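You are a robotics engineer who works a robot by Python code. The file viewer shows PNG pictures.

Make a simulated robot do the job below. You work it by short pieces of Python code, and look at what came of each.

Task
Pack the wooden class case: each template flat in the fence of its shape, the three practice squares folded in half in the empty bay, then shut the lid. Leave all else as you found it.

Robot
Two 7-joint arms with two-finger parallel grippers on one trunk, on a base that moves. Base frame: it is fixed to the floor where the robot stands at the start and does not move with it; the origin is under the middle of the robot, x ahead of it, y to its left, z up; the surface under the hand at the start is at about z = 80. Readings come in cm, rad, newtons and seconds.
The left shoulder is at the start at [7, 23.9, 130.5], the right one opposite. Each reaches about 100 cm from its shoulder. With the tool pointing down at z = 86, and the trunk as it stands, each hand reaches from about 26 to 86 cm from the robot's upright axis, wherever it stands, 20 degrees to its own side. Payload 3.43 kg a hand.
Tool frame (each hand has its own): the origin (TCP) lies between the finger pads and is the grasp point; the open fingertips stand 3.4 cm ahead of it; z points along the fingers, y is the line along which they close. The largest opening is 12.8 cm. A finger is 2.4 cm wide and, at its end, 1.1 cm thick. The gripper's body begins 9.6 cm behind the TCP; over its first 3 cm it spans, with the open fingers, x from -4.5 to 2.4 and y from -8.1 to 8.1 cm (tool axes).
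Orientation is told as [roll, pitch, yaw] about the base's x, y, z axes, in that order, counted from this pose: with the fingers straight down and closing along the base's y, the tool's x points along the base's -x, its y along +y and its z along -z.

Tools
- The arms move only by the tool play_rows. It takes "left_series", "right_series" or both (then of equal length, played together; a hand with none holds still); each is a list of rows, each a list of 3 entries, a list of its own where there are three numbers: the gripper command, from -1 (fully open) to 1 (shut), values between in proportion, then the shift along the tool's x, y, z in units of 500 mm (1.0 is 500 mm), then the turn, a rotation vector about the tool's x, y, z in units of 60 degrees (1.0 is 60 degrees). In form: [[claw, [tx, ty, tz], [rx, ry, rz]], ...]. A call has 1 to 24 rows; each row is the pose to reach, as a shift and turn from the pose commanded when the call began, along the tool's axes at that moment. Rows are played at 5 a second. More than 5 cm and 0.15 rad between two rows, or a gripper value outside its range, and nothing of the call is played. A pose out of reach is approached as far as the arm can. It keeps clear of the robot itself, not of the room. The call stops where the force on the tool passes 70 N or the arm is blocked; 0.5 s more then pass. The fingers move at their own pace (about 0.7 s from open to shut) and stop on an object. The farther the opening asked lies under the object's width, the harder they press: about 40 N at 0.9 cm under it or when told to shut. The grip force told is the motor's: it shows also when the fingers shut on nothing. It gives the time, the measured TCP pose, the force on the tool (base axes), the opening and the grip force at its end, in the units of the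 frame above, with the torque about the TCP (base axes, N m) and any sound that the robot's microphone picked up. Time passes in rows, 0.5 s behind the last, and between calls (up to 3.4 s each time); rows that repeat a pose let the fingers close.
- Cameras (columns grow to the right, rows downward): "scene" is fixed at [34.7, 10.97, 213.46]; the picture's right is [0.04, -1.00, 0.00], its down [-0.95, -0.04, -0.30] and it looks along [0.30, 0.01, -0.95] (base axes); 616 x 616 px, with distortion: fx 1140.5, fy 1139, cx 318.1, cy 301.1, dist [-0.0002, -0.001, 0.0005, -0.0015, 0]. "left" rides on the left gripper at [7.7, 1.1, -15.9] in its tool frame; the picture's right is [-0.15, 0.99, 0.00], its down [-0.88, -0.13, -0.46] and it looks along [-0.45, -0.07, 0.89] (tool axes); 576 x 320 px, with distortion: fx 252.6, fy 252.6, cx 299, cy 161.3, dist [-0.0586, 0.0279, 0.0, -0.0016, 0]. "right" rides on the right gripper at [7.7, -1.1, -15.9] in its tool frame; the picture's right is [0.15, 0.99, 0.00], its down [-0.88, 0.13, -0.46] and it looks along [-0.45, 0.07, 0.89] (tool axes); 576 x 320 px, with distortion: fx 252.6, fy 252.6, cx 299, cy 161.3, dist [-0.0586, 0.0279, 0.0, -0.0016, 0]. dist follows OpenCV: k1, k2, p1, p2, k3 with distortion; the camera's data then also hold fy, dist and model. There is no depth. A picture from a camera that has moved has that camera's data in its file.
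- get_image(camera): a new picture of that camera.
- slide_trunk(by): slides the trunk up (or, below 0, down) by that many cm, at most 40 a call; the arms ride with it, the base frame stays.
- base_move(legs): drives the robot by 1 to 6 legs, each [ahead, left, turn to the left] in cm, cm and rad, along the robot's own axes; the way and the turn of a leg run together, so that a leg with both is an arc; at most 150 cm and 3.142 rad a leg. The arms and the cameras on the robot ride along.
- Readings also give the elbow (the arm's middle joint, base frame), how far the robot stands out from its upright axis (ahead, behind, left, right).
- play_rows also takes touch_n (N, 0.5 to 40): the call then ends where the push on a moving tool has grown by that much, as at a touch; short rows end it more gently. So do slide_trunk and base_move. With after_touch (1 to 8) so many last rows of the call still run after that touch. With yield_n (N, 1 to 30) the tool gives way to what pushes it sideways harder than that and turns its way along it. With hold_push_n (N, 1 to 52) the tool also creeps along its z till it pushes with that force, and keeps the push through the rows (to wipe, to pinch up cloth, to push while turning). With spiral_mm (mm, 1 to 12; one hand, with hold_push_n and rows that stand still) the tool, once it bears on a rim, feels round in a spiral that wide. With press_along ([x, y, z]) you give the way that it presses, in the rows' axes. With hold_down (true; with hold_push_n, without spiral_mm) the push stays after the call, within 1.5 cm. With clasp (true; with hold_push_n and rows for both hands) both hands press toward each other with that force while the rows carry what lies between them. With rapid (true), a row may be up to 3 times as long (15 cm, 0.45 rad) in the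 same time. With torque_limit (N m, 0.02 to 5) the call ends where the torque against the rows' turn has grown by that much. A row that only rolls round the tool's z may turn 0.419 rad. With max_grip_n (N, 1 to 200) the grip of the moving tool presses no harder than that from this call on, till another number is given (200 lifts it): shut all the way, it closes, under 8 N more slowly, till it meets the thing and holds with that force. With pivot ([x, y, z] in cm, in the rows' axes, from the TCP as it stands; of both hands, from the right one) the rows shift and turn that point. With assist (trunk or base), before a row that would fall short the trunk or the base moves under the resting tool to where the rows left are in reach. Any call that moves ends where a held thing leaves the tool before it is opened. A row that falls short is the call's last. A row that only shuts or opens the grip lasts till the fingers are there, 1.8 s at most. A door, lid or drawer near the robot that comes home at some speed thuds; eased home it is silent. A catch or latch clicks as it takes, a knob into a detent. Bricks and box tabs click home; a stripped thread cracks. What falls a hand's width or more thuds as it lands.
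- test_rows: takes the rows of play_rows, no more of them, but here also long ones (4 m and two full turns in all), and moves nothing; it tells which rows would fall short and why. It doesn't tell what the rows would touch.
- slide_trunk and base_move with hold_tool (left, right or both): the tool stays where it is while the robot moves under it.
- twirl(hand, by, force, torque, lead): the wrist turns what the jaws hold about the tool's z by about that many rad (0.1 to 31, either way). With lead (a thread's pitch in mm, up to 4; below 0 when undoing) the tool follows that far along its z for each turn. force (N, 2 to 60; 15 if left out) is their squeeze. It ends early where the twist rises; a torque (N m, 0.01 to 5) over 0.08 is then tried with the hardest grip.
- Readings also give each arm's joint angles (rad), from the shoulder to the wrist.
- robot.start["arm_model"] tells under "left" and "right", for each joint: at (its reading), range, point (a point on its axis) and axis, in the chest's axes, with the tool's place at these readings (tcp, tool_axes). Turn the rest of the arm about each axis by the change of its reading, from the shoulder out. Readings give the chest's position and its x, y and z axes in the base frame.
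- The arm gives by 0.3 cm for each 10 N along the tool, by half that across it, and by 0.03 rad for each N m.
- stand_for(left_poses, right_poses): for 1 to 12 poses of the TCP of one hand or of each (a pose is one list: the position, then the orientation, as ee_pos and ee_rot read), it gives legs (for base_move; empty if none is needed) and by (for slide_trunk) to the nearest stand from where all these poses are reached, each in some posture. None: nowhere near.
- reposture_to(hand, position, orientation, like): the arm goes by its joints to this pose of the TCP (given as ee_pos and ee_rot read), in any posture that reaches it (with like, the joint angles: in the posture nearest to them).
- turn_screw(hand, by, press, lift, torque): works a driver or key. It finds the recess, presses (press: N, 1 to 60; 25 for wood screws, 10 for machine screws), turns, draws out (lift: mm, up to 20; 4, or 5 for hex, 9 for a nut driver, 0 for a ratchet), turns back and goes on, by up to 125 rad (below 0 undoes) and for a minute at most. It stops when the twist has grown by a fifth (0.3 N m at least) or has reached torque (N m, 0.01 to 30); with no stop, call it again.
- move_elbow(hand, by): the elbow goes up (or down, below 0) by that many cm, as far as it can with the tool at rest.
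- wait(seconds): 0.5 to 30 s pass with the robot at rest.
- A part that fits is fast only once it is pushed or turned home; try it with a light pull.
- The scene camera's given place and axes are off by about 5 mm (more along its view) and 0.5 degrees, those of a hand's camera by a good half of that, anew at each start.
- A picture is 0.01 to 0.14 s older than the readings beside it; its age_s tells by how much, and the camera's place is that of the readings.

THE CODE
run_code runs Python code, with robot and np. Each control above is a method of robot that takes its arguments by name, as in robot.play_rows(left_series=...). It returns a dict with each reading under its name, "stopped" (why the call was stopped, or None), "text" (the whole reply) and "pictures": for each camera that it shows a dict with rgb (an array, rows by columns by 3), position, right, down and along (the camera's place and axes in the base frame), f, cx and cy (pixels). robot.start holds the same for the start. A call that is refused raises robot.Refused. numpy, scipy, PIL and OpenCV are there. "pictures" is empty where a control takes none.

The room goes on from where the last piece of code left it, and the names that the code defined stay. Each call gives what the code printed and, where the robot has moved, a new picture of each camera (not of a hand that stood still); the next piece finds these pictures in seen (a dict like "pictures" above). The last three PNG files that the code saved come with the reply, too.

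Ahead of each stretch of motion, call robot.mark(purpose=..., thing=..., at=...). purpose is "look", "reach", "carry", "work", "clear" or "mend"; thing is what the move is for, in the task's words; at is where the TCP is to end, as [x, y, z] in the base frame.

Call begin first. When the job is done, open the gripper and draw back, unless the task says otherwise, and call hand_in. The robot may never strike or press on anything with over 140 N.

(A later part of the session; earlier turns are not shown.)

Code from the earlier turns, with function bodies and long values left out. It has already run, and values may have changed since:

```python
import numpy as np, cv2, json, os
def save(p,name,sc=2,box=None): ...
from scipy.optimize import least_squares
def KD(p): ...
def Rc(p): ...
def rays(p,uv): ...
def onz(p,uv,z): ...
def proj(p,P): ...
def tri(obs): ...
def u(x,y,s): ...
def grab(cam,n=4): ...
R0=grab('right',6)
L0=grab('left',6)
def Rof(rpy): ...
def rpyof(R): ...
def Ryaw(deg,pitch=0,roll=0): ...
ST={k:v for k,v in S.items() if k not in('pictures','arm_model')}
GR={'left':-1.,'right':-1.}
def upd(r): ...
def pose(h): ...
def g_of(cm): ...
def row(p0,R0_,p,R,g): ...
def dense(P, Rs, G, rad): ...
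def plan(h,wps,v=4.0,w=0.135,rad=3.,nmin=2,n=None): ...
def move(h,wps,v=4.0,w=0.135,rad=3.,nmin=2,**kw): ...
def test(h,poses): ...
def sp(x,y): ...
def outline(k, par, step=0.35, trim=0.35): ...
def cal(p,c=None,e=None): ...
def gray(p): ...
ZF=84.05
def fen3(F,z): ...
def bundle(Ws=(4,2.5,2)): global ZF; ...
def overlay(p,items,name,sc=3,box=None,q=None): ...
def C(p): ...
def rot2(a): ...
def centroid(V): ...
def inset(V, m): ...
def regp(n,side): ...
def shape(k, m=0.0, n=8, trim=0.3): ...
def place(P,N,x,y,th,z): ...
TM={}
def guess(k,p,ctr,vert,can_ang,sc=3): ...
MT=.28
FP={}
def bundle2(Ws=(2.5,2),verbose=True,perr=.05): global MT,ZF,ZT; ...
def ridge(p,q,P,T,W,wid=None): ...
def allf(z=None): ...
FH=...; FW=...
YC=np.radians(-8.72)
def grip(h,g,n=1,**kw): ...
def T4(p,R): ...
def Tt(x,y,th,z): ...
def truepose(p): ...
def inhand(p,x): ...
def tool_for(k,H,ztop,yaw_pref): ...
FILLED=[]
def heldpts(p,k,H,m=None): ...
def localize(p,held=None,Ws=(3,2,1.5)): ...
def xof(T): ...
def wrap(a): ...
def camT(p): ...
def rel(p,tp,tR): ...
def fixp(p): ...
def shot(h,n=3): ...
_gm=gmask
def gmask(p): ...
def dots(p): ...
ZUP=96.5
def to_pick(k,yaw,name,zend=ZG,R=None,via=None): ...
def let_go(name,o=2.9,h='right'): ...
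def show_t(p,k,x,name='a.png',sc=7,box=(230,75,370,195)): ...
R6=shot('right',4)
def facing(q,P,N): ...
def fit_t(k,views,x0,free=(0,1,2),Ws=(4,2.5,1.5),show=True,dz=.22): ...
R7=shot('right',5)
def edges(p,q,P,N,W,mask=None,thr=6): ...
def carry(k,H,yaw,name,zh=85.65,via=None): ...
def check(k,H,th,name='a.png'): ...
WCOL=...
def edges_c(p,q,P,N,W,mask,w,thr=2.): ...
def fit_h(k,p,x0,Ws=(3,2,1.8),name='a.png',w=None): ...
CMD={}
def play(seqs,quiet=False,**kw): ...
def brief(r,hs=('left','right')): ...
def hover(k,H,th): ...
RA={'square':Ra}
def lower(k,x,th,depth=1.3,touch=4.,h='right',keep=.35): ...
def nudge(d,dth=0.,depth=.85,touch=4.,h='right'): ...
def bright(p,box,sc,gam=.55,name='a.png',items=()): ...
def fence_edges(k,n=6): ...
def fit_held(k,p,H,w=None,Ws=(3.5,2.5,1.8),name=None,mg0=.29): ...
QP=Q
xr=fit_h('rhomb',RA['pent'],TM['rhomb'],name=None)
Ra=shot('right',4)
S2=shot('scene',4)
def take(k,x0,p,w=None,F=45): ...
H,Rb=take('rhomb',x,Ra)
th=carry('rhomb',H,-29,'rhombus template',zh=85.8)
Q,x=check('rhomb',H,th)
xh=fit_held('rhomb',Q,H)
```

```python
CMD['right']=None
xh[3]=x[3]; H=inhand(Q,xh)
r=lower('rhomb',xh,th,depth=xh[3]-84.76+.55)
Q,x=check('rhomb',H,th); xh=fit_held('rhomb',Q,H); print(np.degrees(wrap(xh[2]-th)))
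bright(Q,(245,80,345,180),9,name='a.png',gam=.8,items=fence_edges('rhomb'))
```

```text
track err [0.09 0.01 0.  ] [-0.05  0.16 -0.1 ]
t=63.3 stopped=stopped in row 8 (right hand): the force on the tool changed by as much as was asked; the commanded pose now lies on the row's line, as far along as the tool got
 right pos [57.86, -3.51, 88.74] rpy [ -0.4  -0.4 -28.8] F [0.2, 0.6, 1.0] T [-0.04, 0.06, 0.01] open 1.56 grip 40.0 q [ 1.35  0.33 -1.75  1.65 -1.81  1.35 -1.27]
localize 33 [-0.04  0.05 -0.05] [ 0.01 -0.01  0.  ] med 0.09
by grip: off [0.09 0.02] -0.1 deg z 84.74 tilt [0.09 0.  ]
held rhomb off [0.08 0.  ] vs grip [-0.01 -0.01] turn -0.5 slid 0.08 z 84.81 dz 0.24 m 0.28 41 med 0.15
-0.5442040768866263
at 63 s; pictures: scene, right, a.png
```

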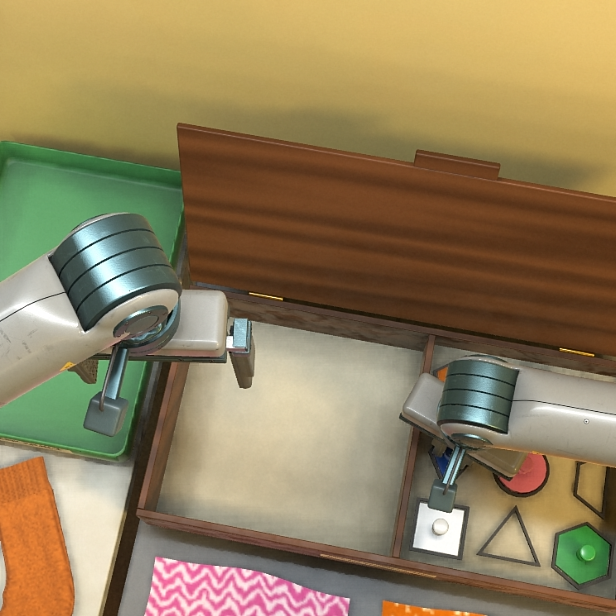

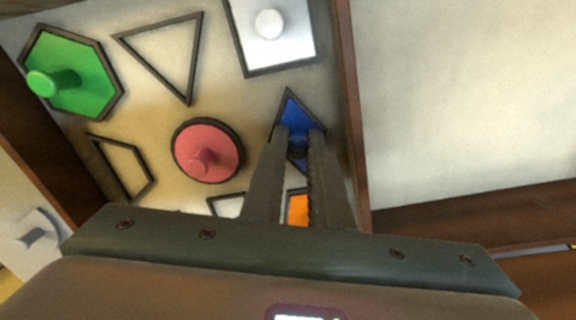

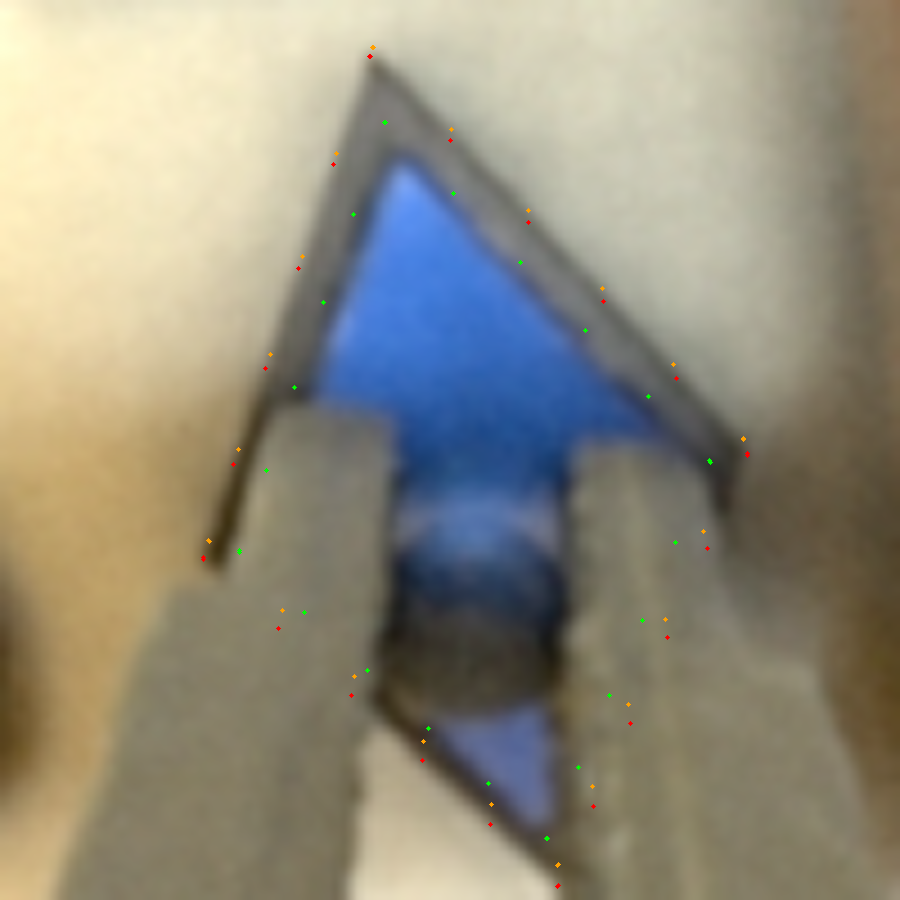

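```python
RC2=rot2(YC)
def uv_(P): P=np.array(P,float); return np.concatenate([P[...,:2]@RC2,P[...,2:]],-1)
def xy_(U): U=np.array(U,float); return np.concatenate([U[...,:2]@RC2.T,U[...,2:]],-1)
def boxpts(xs,ys,zs,st=1.2):
    g=[np.linspace(a,b,max(2,int(np.ceil((b-a)/st))+1)) for a,b in(xs,ys,zs)]
    return np.array(np.meshgrid(*g)).reshape(3,-1).T
def handpts(h,o):
    s=-1 if h=='right' else 1; w=max(7.6,o/2+1.8)
    cyl=np.array([[5.5*np.cos(a),5.5*np.sin(a),z] for a in np.linspace(0,6.28,20) for z in np.arange(-29,-15,2.)])
    return np.vstack([boxpts((-4.5,2.4),(-w,w),(-16,-9.6)),boxpts((5.5,10),(s*1.1-2.3,s*1.1+2.3),(-18.5,-14)),cyl,boxpts((-1.2,1.2),(-o/2-1.1,o/2+1.1),(-.5,3.6)),boxpts((-1.3,1.3),(-o/2-2,o/2+2),(-9.6,0))])
LID=dict(u=71.24,z=88.1,a=np.radians(14),L=28.5)
def lid_dist(P):
    U=uv_(P); a=LID['a']; du=U[:,0]-LID['u']; dz=U[:,2]-LID['z']
    s=du*np.sin(a)+dz*np.cos(a); n=du*np.cos(a)-dz*np.sin(a)
    d=np.c_[np.maximum(np.maximum(-s,s-LID['L']-2),0),np.maximum(np.maximum(-n,n-1.2),0),np.maximum(np.maximum(-15.5-U[:,1],U[:,1]-38.8),0)]
    return np.linalg.norm(d,axis=1).min()
def lid_clear(h,sq):
    d=[lid_dist(p+handpts(h,6.4*(1-g))@R.T) for p,R,g in sq]; return round(min(d),1),int(np.argmin(d)),len(d)
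_play=play
def play(seqs,minlid=1.2,**kw):
    if minlid is not None:
        for h,sq in seqs.items():
            c=lid_clear(h,sq)
            if c[0]<4: print('  lid clearance',h,c)
            assert c[0]>=minlid,'too near the lid'
    return _play(seqs,**kw)
print('pent placing had',lid_dist(QP['tp']+handpts('right',1.6)@QP['tR'].T))
ZG=84.5
xr=fit_h('tri',RA['rhomb'],TM['tri'],name=None); TM['tri'][:3]=xr[:3]
let_go('rhombus template'); FILLED.append('rhomb'); CMD['right']=None
r=to_pick('tri',2,'triangle template',zend=ZG)
Ra=shot('right',4); RA['tri']=Ra; localize(Ra); x=fit_h('tri',Ra,TM['tri']); print(x[:2]-truepose(Ra)[:2,3])
S2=shot('scene',4); save(S2,'c.png',5,(395,340,616,616))
```

```text
pent placing had 1.2742347675550518
tri xy [ 38.93 -44.6 ] th 44.6 dz 0.14 m 0.29 56 far 36 med 0.08
t=63.9 stopped=None
 right pos [57.77, -3.54, 88.74] rpy [ -0.4  -0.4 -28.8] F [0.2, 0.1, 0.5] T [-0.01, 0.03, 0.01] open 2.85 grip 0.1 q [ 1.35  0.33 -1.75  1.65 -1.81  1.35 -1.27]
  track err [ 0.17  0.12 -0.16] [0.23 0.12 0.01]
t=68.6 stopped=None
 right pos [39.1, -44.48, 84.34] rpy [0.2 0.1 2. ] F [-0.3, -0.1, 0.3] T [0.02, -0.05, 0.0] open 3.74 grip 0.0 q [ 1.31  1.35 -1.97  2.12 -2.01  1.05 -2.28]
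localize 0 [0. 0. 0.] [0. 0. 0.] 
tri xy [ 38.9 -44.6] th 44.4 dz 0.17 m 0.26 38 far 24 med 0.11
[-0.22 -0.11]
at 69 s; pictures: scene, right, a.png, c.png
```

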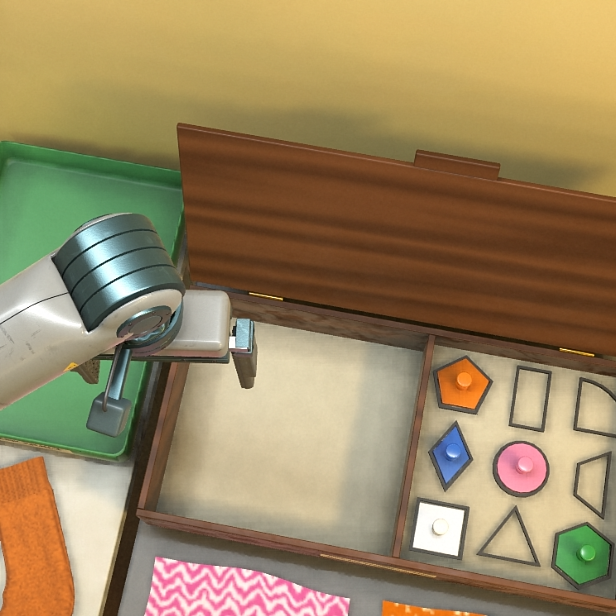

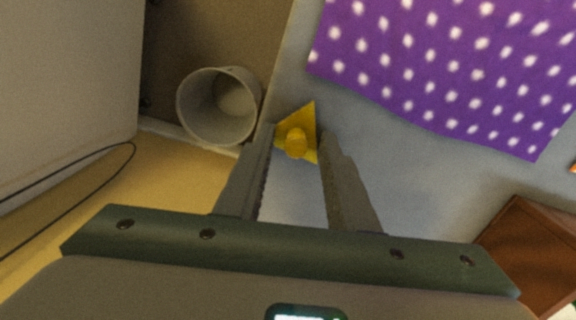

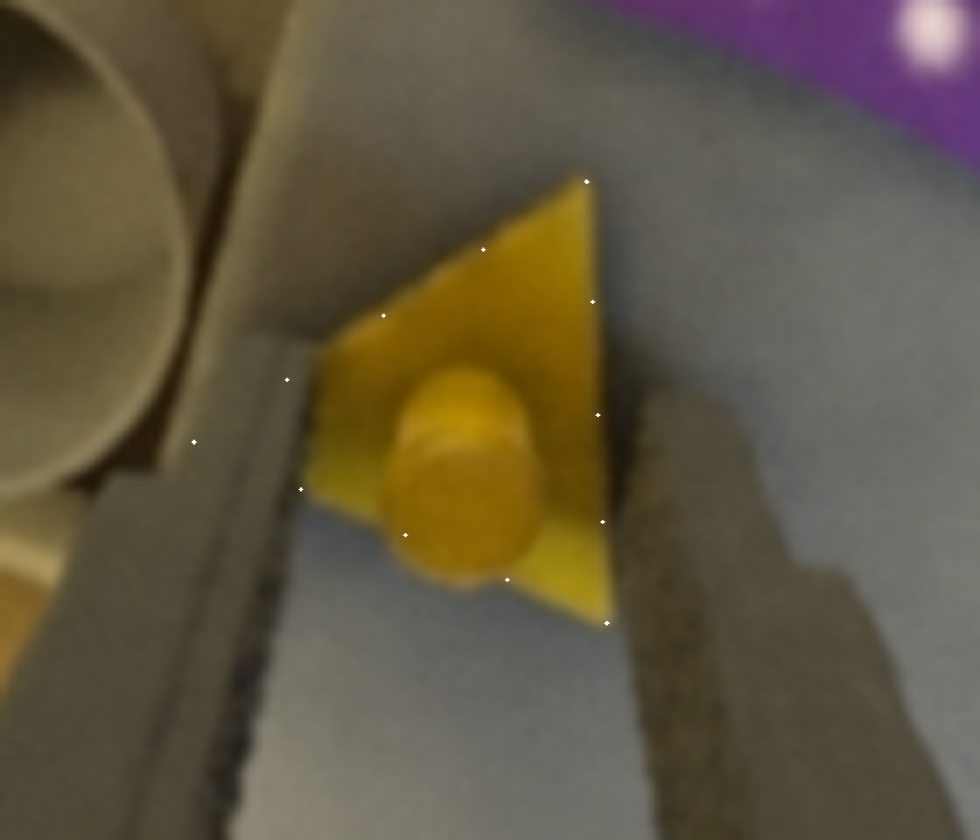

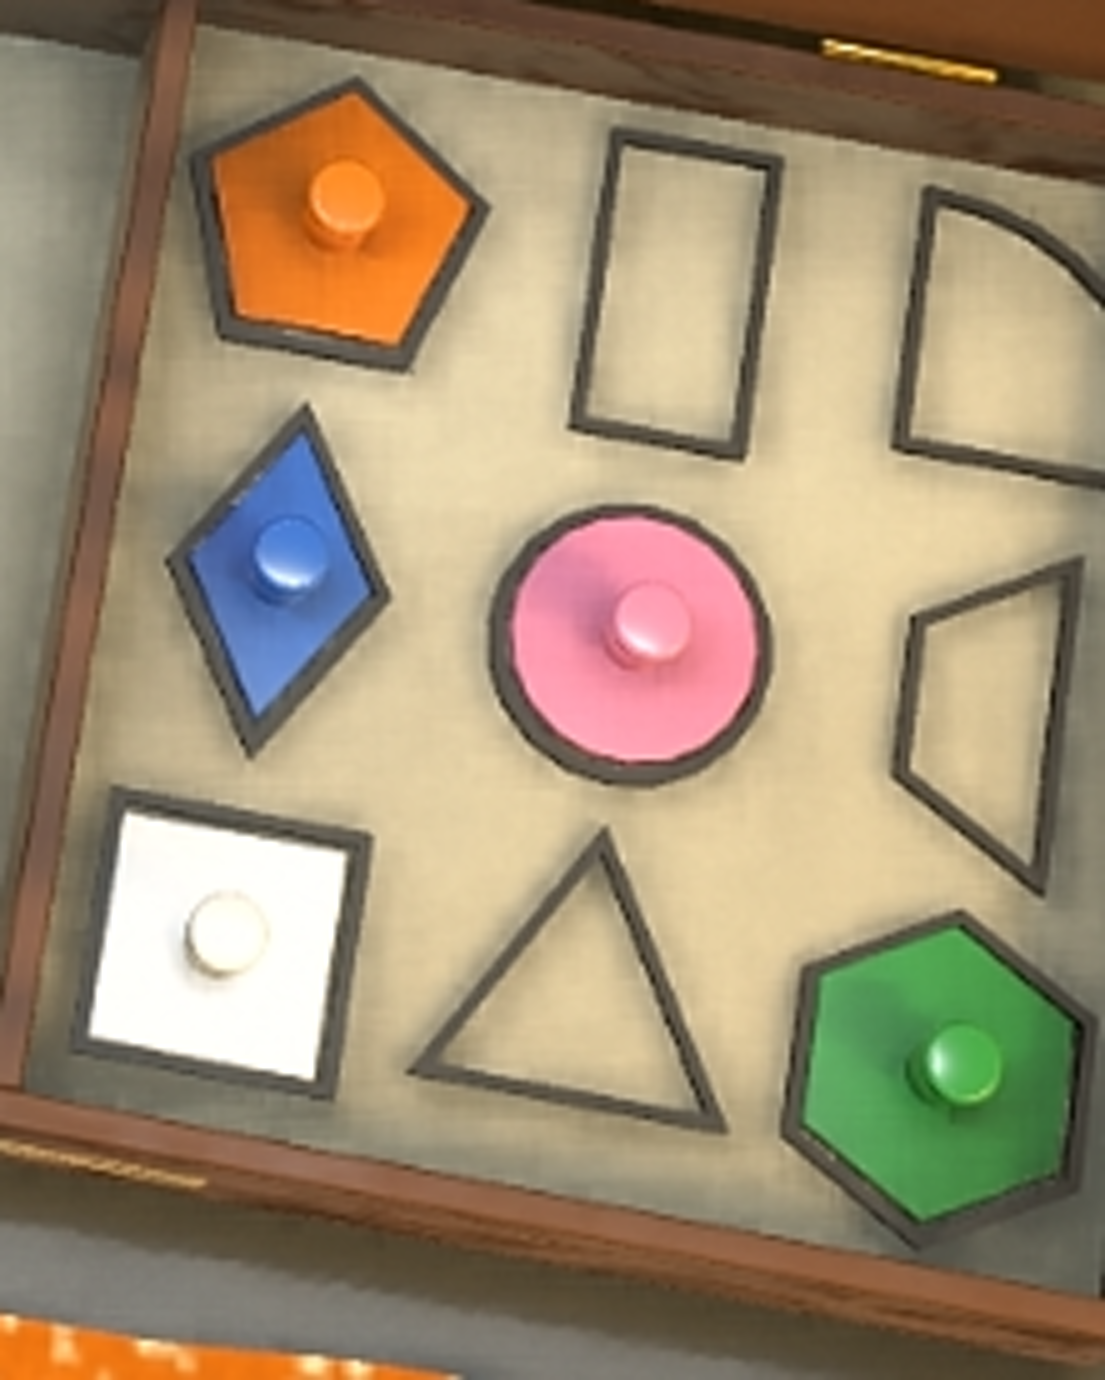

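```python
H,Rb=take('tri',x,Ra)
th=carry('tri',H,-51,'triangle template',zh=85.8)
Q,x=check('tri',H,th); xh=fit_held('tri',Q,H); print(np.degrees(wrap(xh[2]-th)))
```

```text
track err [-0.02 -0.03  0.09] [ 0.07 -0.28  0.  ]
t=69.4 stopped=None
 right pos [38.87, -44.63, 84.43] rpy [ 0.3 -0.2  2. ] F [1.0, 0.0, 2.5] T [0.04, 0.11, -0.01] open 1.58 grip 39.7 q [ 1.3   1.36 -1.97  2.12 -2.01  1.04 -2.28]
localize 0 [0. 0. 0.] [0. 0. 0.] 
tri xy [ 38.96 -44.7 ] th 43.7 dz 0.17 m 0.18 31 far 13 med 0.14
in hand [-0.06 -0.07  4.28]
to [ 48.2  -10.01  90.08] yaw -50.4
  track err [-0.16 -0.06  0.03] [-0.09 -0.37 -0.03]
t=73.7 stopped=None
 right pos [48.04, -10.07, 90.11] rpy [  0.5  -0.5 -50.5] F [-0.1, 0.1, 0.4] T [-0.02, 0.0, 0.01] open 1.58 grip 39.4 q [ 1.32  0.54 -1.75  2.06 -1.92  1.4  -0.69]
localize 4 [0. 0. 0.] [0. 0. 0.] 
by grip: off [-0.13 -0.05] -0.0 deg z 85.83 tilt [-0.31  0.05]
held tri off [-0.12  0.01] vs grip [0.02 0.06] turn 0.5 slid 0.23 z 86.06 dz 0.23 m 0.23 28 med 0.17
0.5098356311089445
at 74 s; pictures: scene, right, b.png, a.png
```

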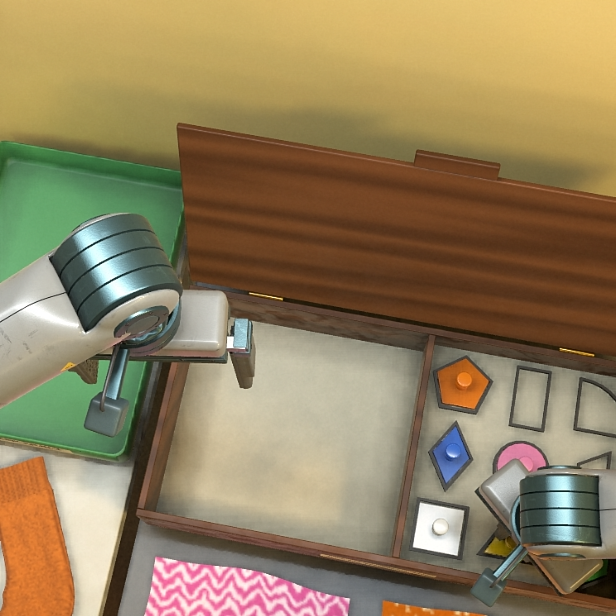

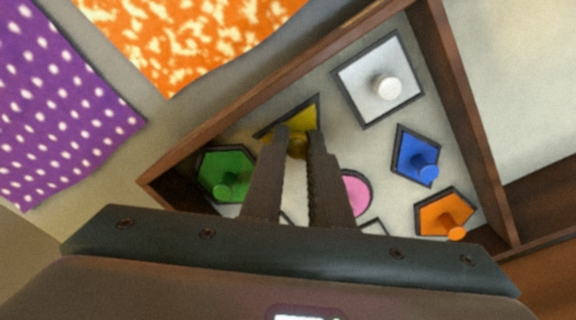

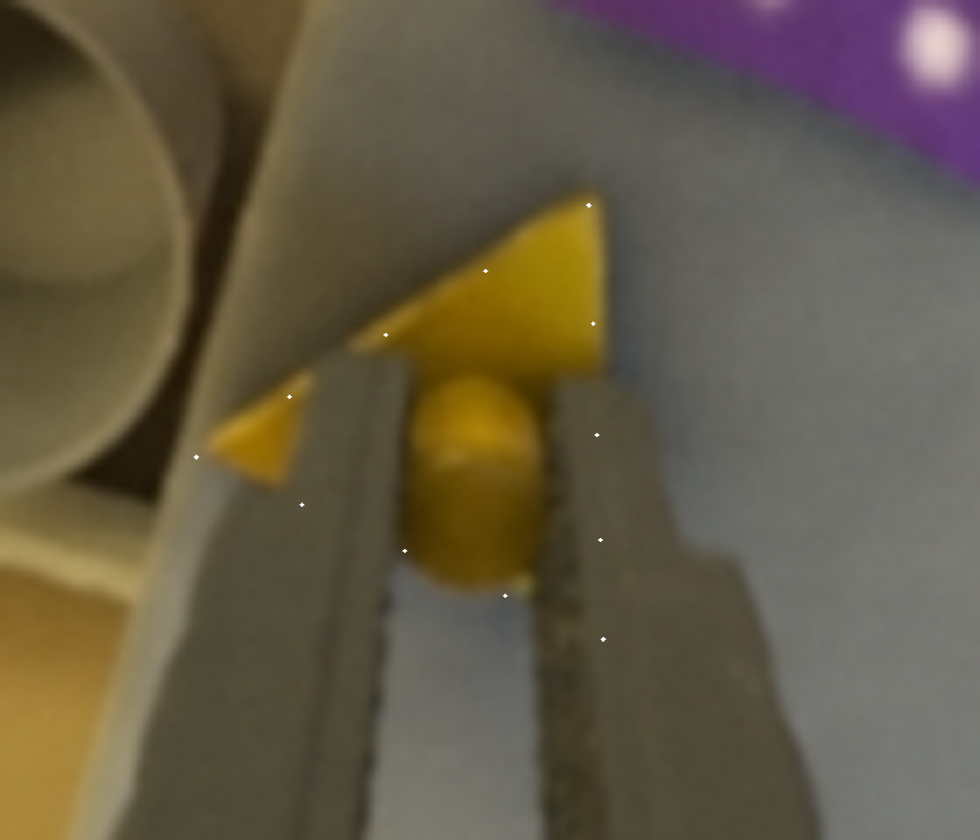

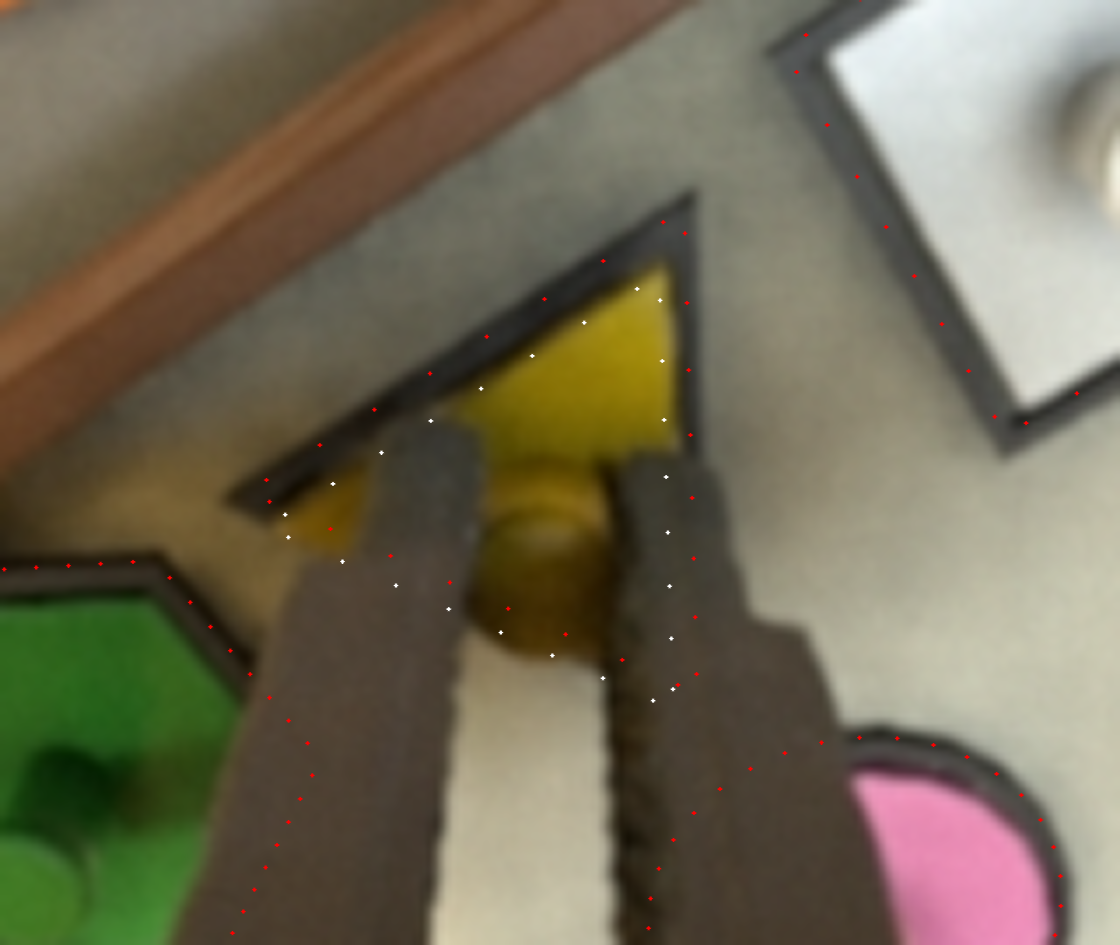

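```python
def knobmask(p,m):
    q=C(p)
    for k in FILLED:
        pts=[[FP[k][0]+1.1*np.cos(a),FP[k][1]+1.1*np.sin(a),z] for a in np.linspace(0,6.28,12) for z in(84.8,87.2)]
        if min((np.array(pts)-q['position'])@q['along'])>5:
            uv=proj(q,pts)
            if np.abs(uv).max()<2000: cv2.fillConvexPoly(m,cv2.convexHull(np.round(uv).astype(np.int32)),1)
def wall_hidden(q,P):
    U=uv_(P); c=uv_(q['position']); t=(88.4-U[:,2])/(c[2]-U[:,2]); X=U+(c-U)*t[:,None]
    return (X[:,0]<45.2)|(X[:,1]<-14.1)|(X[:,1]>9.1)
def localize(p,held=None,Ws=(2.5,1.5)):
    e=np.zeros(6); p['err']=e; m=_gm(p); p['filled']=tuple(FILLED)
    if held: cv2.fillConvexPoly(m,cv2.convexHull(np.round(proj(C(p),heldpts(p,held[0],held[1],.12))).astype(np.int32)),1)
    knobmask(p,m); p['mask']=m
    a=[place(*shape(k,-FW/2,n=10,trim=.5),*FP[k],ZF) for k in FP]; P=np.vstack([b[0] for b in a]); N=np.vstack([b[1] for b in a]); q=C(p)
    P[:,2]+=np.where(facing(q,P,N),-FH/2,FH/2); ok=~wall_hidden(q,P)&((P-q['position'])@q['along']>8); P=P[ok];N=N[ok]; s=None
    for W in Ws:
        o=edges_c(p,cal(p,None,e),P,N,W,m,[-.33,-.33,-.33],thr=6) if len(P) else []
        if len(o)<8: break
        def res(e):
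            rr=((proj(cal(p,None,e),P[o[:,0].astype(int)])-o[:,1:3])*o[:,3:5]).sum(1)/.3
            return np.r_[np.sign(rr)*np.sqrt(np.log1p(rr**2)),e/np.array([.08,.08,.06,.001,.001,.001])]
        s=least_squares(res,e,x_scale=[1,1,1,.01,.01,.01]); e=s.x
    p['err']=e; print('localize',len(o),e[:3],np.degrees(e[3:]),'med %.2f'%(.3*np.median(np.abs(s.fun[:-6]))) if s is not None else '')
    return e
e0=QP['err'].copy(); F_=FILLED[:]; FILLED[:]=QP['filled']; localize(QP); print('was',e0[:3]); FILLED[:]=F_
def fit_fixed(k,p,x0,w=None,Ws=(3.5,2.5,1.8),dz=.17,mg=.285,name=None):
    x=np.array(x0,float); q=C(p); m=_gm(p); w=WCOL[k] if w is None else w; sh=shape(k,mg,n=20,trim=.3)
    for W in Ws:
        P,N=place(*sh,*x[:4]); fc=facing(q,P,N)[:,None]*np.array([0,0,dz])
        o=edges_c(p,q,P-fc,N,W,m,w) if w is not None else edges(p,q,P-fc,N,W,m,thr=3); ii=o[:,0].astype(int)
        s=least_squares(lambda y:np.r_[((proj(q,(place(*sh,*y,x[3])[0]-fc)[ii])-o[:,1:3])*o[:,3:5]).sum(1),.1*(y-x0[:3])],x[:3],loss='soft_l1',f_scale=.3); x[:3]=s.x
    print(k,'fixed xy',x[:2],'th %.1f'%np.degrees(x[2]),len(o),'med %.2f'%np.median(np.abs(s.fun)))
    if name: overlay(p,[(place(*shape(k,MT,n=5,trim=0.01),*x[:4])[0],(255,255,255) if k not in('square','quart') else (0,0,255))],name,7,(230,75,370,195))
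    return x
xb=fit_fixed('tri',Rb,TM['tri'],name='b.png'); H=inhand(Rb,xb); print(H[:3,3])
localize(Q,('tri',H)); x=xof(truepose(Q)@H); xq=fit_fixed('tri',Q,x)
for a in(x,xq): print(a[:2]-FP['tri'][:2],np.degrees(wrap(a[2]-th)))
bright(Q,(245,80,345,180),9,name='a.png',gam=.8,items=fence_edges('tri')+[(heldpts(Q,'tri',H),(255,255,255))])
```

```text
localize 192 [-0.05  0.08 -0.01] [-0.   -0.05  0.02] med 0.11
was [-0.04  0.08 -0.03]
tri fixed xy [ 38.75 -44.63] th 43.7 28 med 0.08
[ 0.15 -0.01  4.28]
localize 151 [-0.02  0.05 -0.03] [-0.01  0.1   0.02] med 0.11
tri fixed xy [48.06 -9.93] th -8.1 26 med 0.11
[-0.24  0.21] 0.0009274104047321287
[-0.15  0.17] 0.6491538733229838
at 74 s; pictures: b.png, a.png
```

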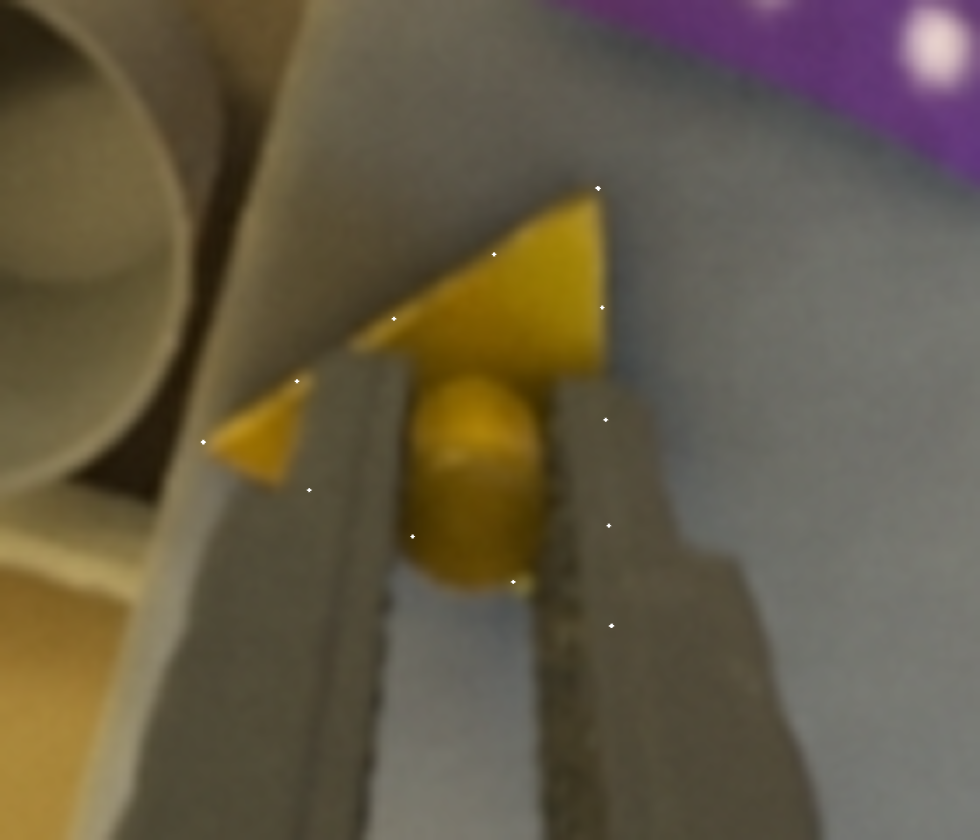

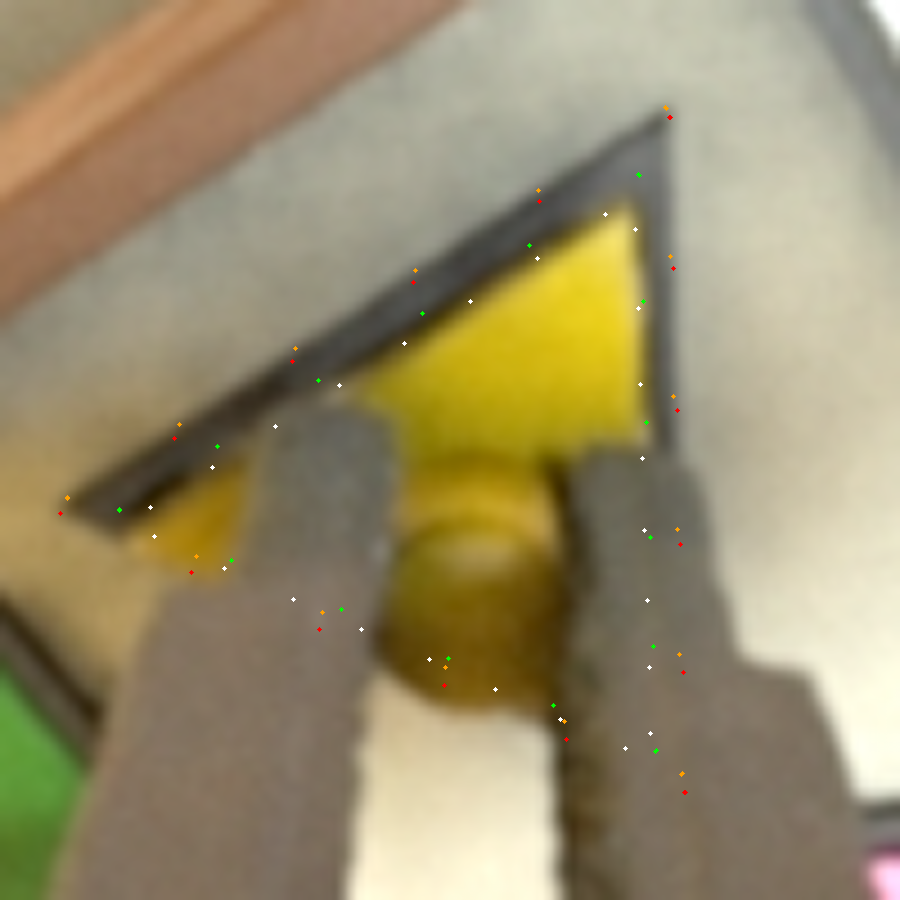

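```python
CMD['right']=None; H=inhand(Q,xq); xt=xq.copy(); xt[0]+=.04
r=lower('tri',xt,th,depth=xq[3]-84.76+.55)
Q,x=check('tri',H,th); xq=fit_fixed('tri',Q,x); print(xq[:2]-FP['tri'][:2],np.degrees(wrap(xq[2]-th)))
bright(Q,(245,80,345,180),9,name='a.png',gam=.8,items=fence_edges('tri'))
```

```text
track err [0.07 0.01 0.  ] [0.02 0.16 0.13]
t=76.0 stopped=stopped in row 9 (right hand): the force on the tool changed by as much as was asked; the commanded pose now lies on the row's line, as far along as the tool got
 right pos [48.21, -10.23, 89.1] rpy [  0.4  -0.4 -51. ] F [0.4, 0.0, 0.3] T [0.01, 0.07, 0.01] open 1.58 grip 40.4 q [ 1.31  0.54 -1.76  2.04 -1.94  1.4  -0.69]
localize 148 [-0.01  0.06 -0.03] [0.   0.1  0.03] med 0.10
by grip: off [0.01 0.01] 0.1 deg z 84.78 tilt [0.08 0.03]
tri fixed xy [ 48.23 -10.05] th -8.5 26 med 0.12
[0.03 0.05] 0.250528973633573
at 76 s; pictures: scene, right, a.png
```

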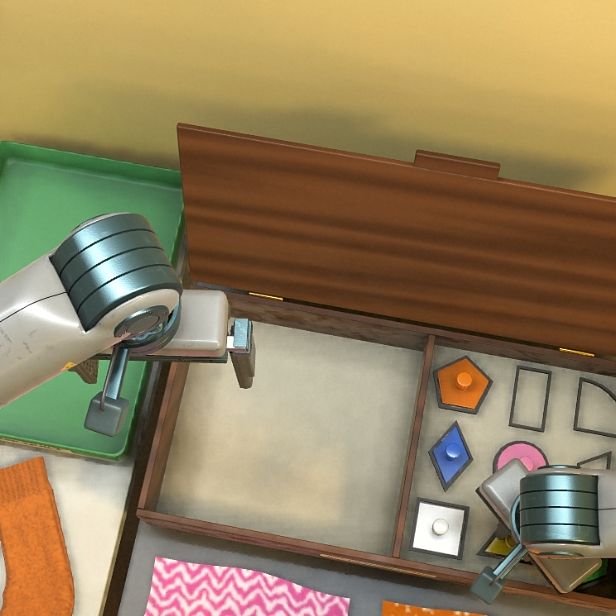

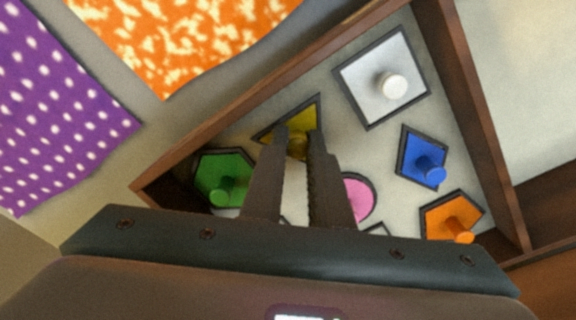

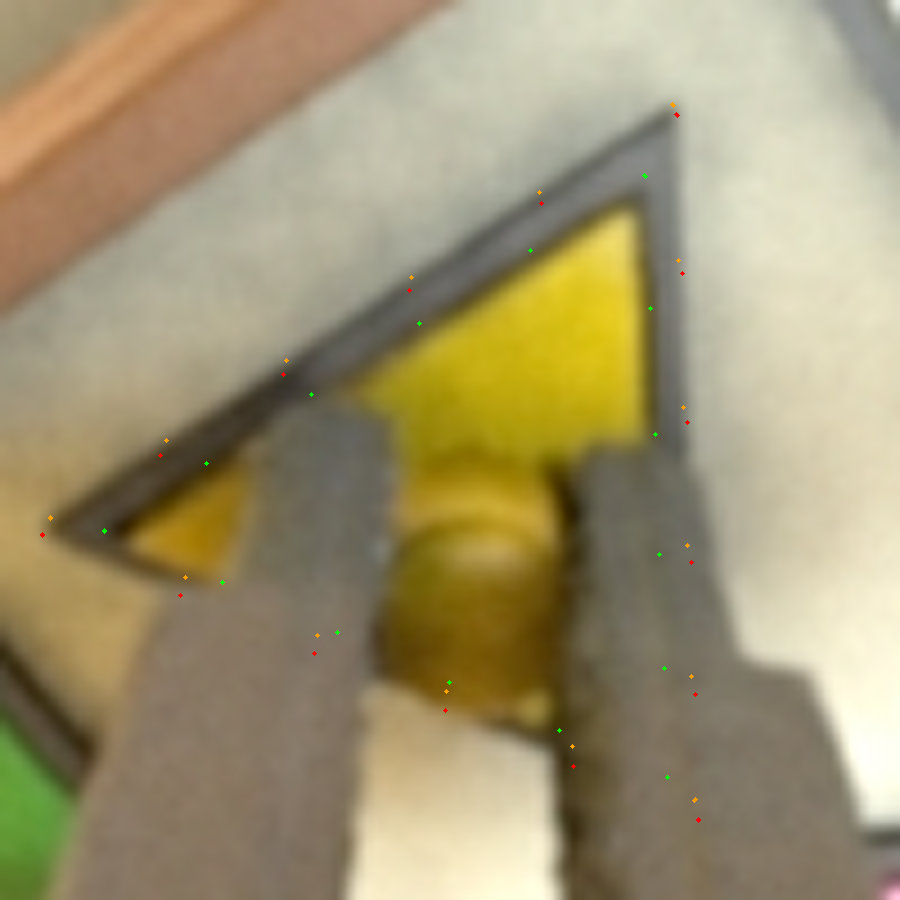

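```python
TM['rect']=fit_t('rect',[R0,L0,QP,R7],[69.3,-44.25,np.radians(54)],Ws=(5,3,2,1.5))
TM['trap']=fit_t('trap',[R0,R7,R6],[69.3,-35.0,np.radians(-90+8)],Ws=(6,4,2,1.5))
its=[(place(*shape(k,MT),*TM[k][:4])[0],(255,255,255)) for k in('rect','trap')]
overlay(R0,its,'a.png',10,(165,95,250,140)); overlay(R7,its,'b.png',6,(130,180,300,230)); overlay(L0,its,'c.png',10,(0,140,80,190))
for k,y in(('rect',-120),('trap',-64),('quart',-76)): print(k,test('right',[((TM[k][0],TM[k][1],95),Ryaw(y)),((TM[k][0],TM[k][1],84.5),Ryaw(y))]))
```

```text
rect xy [ 69.32 -43.99] th 56.0 z 80.16 m 0.281 [16, 30, 0, 5] med 0.46
trap xy [ 69.22 -35.13] th -83.8 z 80.16 m 0.281 [22, 3, 7] med 0.18
rect every row is in reach
trap every row is in reach
quart every row is in reach
at 76 s; pictures: scene, a.png, b.png, c.png
```

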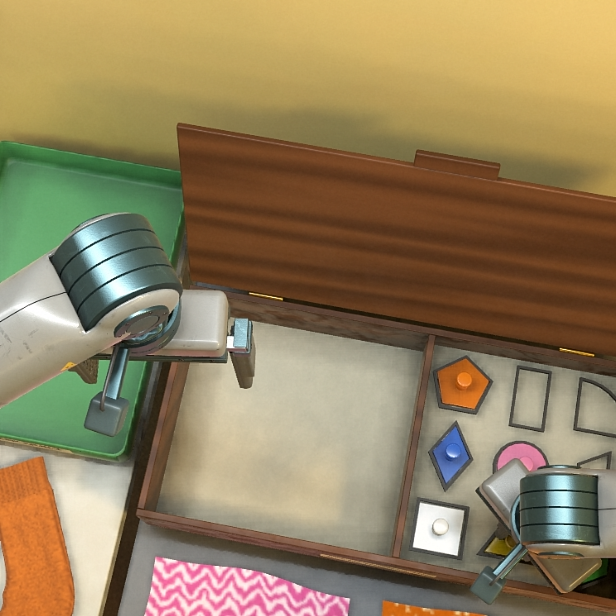

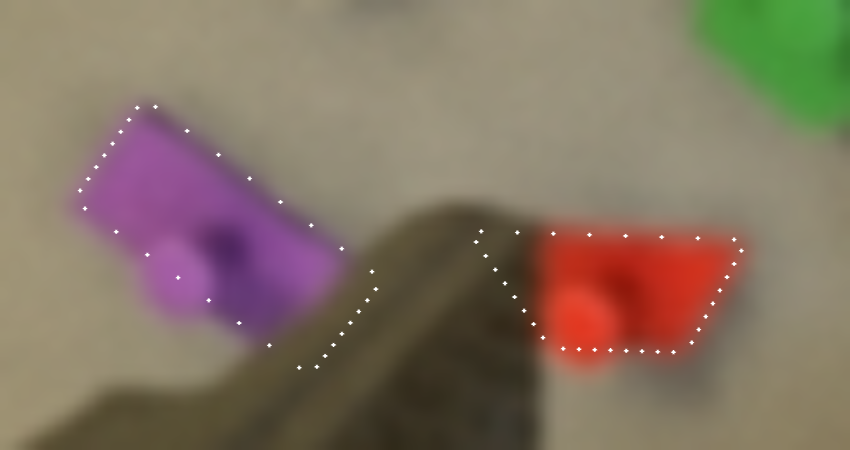

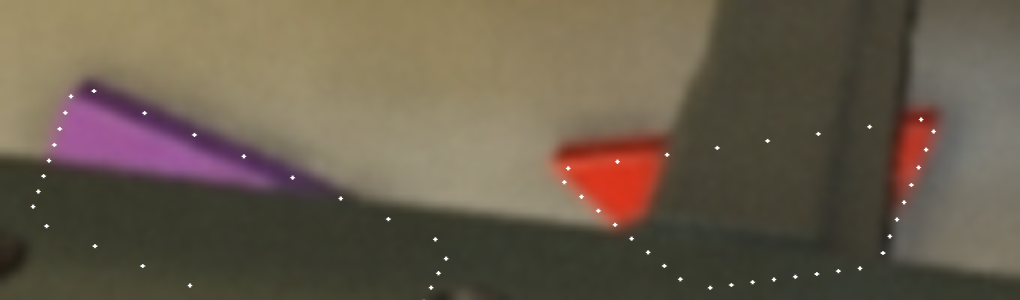

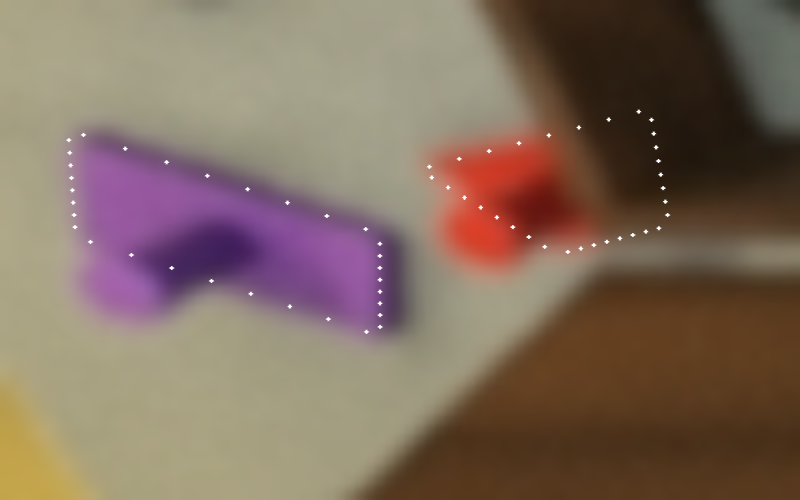

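```python
let_go('triangle template'); FILLED.append('tri'); CMD['right']=None
r=to_pick('rect',-119,'rectangle template',zend=ZG)
Ra=shot('right',4); RA['rect']=Ra; localize(Ra); x=fit_h('rect',Ra,TM['rect'],Ws=(4,3,2,1.8)); print(x[:2]-truepose(Ra)[:2,3])
S2=shot('scene',4); save(S2,'c.png',5,(395,340,616,616))
```

```text
t=76.7 stopped=None
 right pos [48.2, -10.29, 89.12] rpy [  0.3  -0.4 -50.9] F [0.0, 0.1, 0.8] T [-0.02, 0.01, 0.0] open 2.89 grip 0.0 q [ 1.31  0.54 -1.76  2.04 -1.94  1.4  -0.7 ]
  lid clearance right (np.float64(3.9), 9, 15)
  track err [-0.11 -0.12 -0.05] [ 0.    0.   -0.18]
t=80.2 stopped=None
 right pos [69.21, -44.11, 84.45] rpy [   0.     0.  -119.2] F [-0.3, -0.5, 0.5] T [0.1, -0.04, 0.01] open 3.78 grip 0.2 q [ 1.24  0.78 -1.59  1.11 -1.68  1.23 -0.71]
localize 0 [0. 0. 0.] [0. 0. 0.] 
rect xy [ 69.35 -44.26] th 56.2 dz 0.15 m 0.28 74 far 34 med 0.05
[ 0.13 -0.2 ]
at 80 s; pictures: scene, right, a.png, c.png
```

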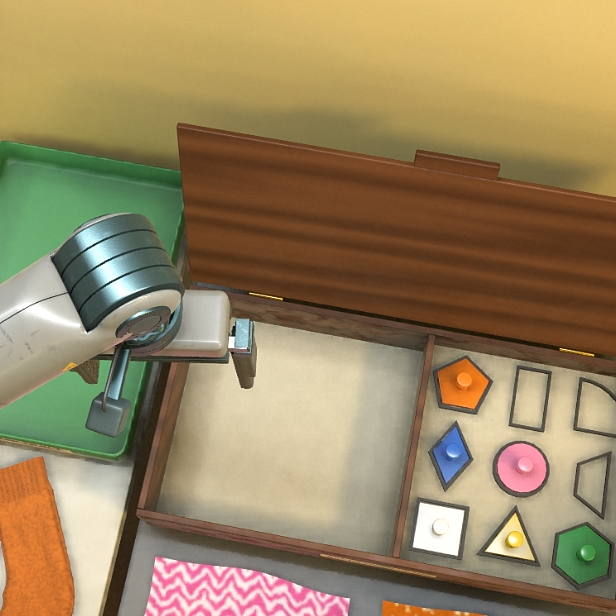

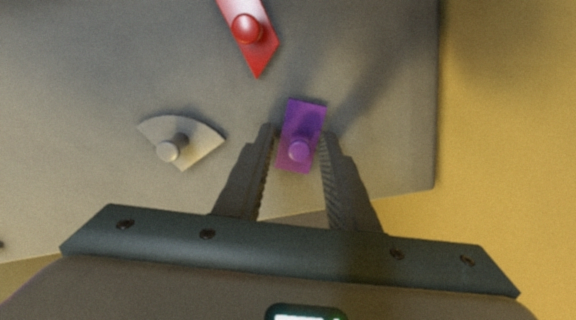

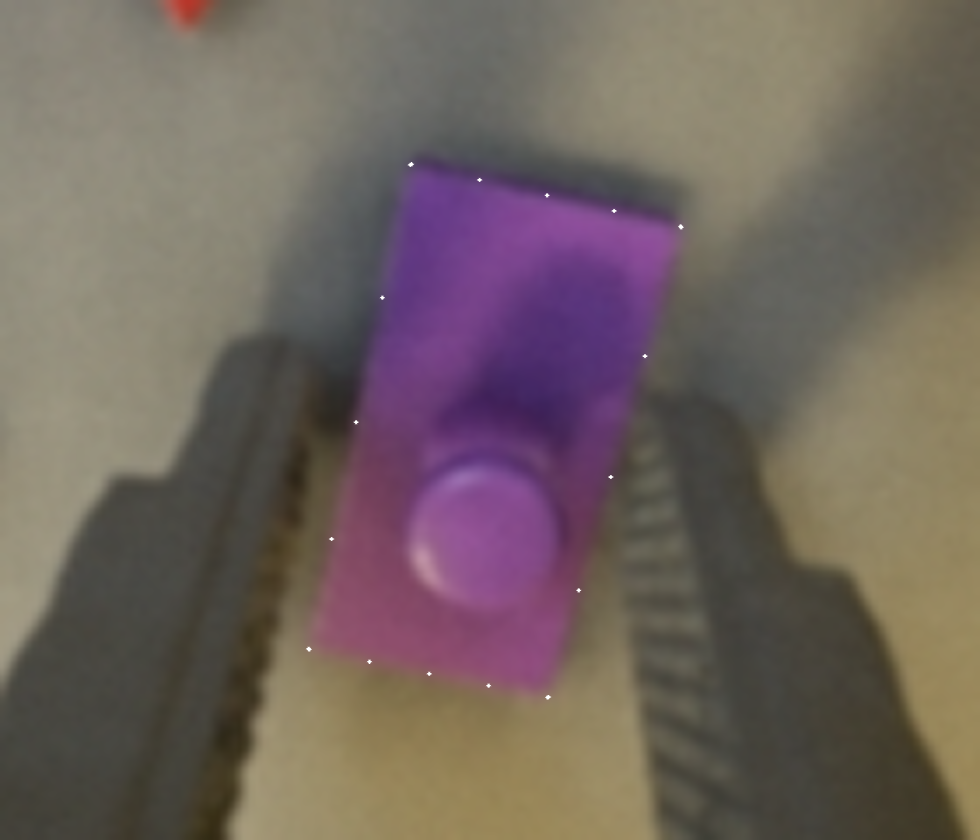

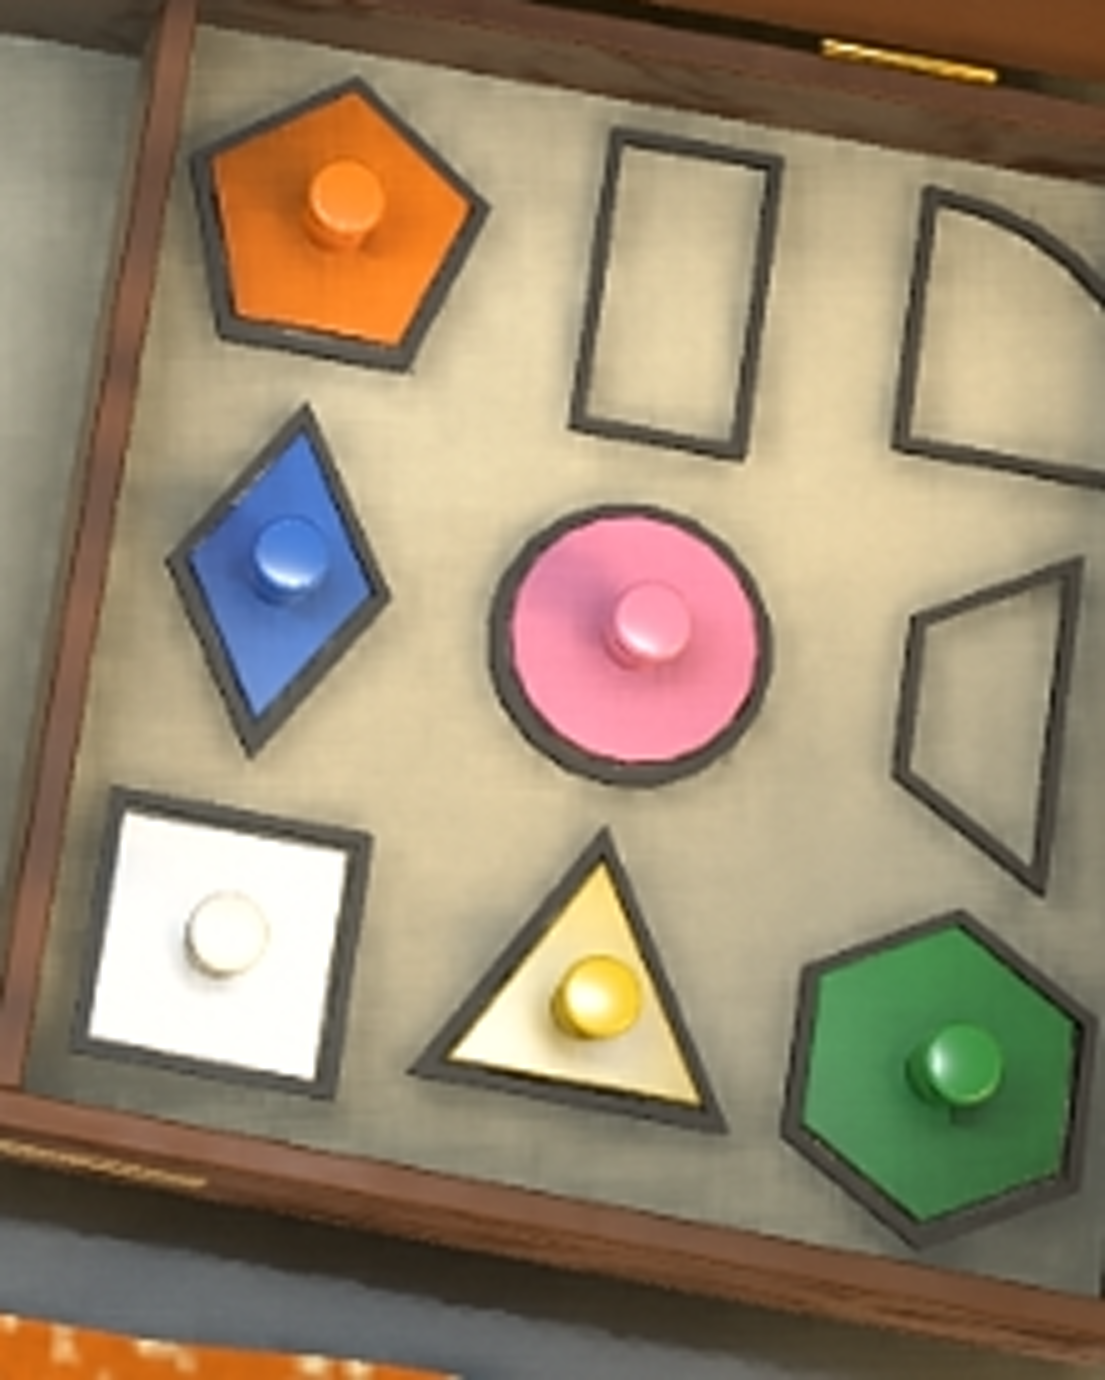

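```python
H,Rb=take('rect',x,Ra)
th=carry('rect',H,-4,'rectangle template',zh=85.8,via=[(xy_([63.5,-21,ZUP]),Ryaw(-55))])
Q,x=check('rect',H,th); xq=fit_h('rect',Q,x,name=None); xf=fit_fixed('rect',Q,x)
for a in(x,xq,xf): print(a[:2]-FP['rect'][:2],np.degrees(wrap(a[2]-th)))
```

```text
track err [0.03 0.02 0.04] [ 0.06  0.1  -0.  ]
t=81.6 stopped=None
 right pos [69.36, -44.29, 84.49] rpy [  -0.1    0.  -119.2] F [-0.4, 0.0, 1.2] T [-0.03, -0.06, 0.0] open 1.58 grip 39.5 q [ 1.24  0.78 -1.59  1.1  -1.67  1.23 -0.72]
localize 0 [0. 0. 0.] [0. 0. 0.] 
rect xy [ 69.36 -44.34] th 56.4 dz 0.15 m 0.28 46 far 26 med 0.06
in hand [-0.09  0.05  4.34]
to [ 64.58 -12.66  90.14] yaw -4.3
  lid clearance right (np.float64(3.2), 20, 21)
  track err [-0.04  0.16  0.06] [ 0.24 -0.15  0.07]
t=86.8 stopped=None
 right pos [64.54, -12.5, 90.2] rpy [ 0.2 -0.1 -4.2] F [-0.4, -0.5, 0.0] T [0.08, -0.06, 0.01] open 1.58 grip 39.9 q [ 1.37  0.46 -1.7   1.52 -1.75  1.34 -1.98]
localize 172 [-0.04  0.03 -0.  ] [-0.01 -0.    0.02] med 0.13
by grip: off [-0.03  0.2 ] 0.1 deg z 85.86 tilt [-0.13 -0.19]
rect xy [ 64.6  -12.46] th 170.5 dz 0.12 m 0.27 46 far 18 med 0.08
rect fixed xy [ 64.6  -12.47] th 170.3 46 med 0.09
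[-0.03  0.2 ] 0.05264799350277232
[-0.07  0.16] -0.8769731272833928
[-0.07  0.15] -1.0402536056464073
at 87 s; pictures: scene, right, b.png, a.png
```

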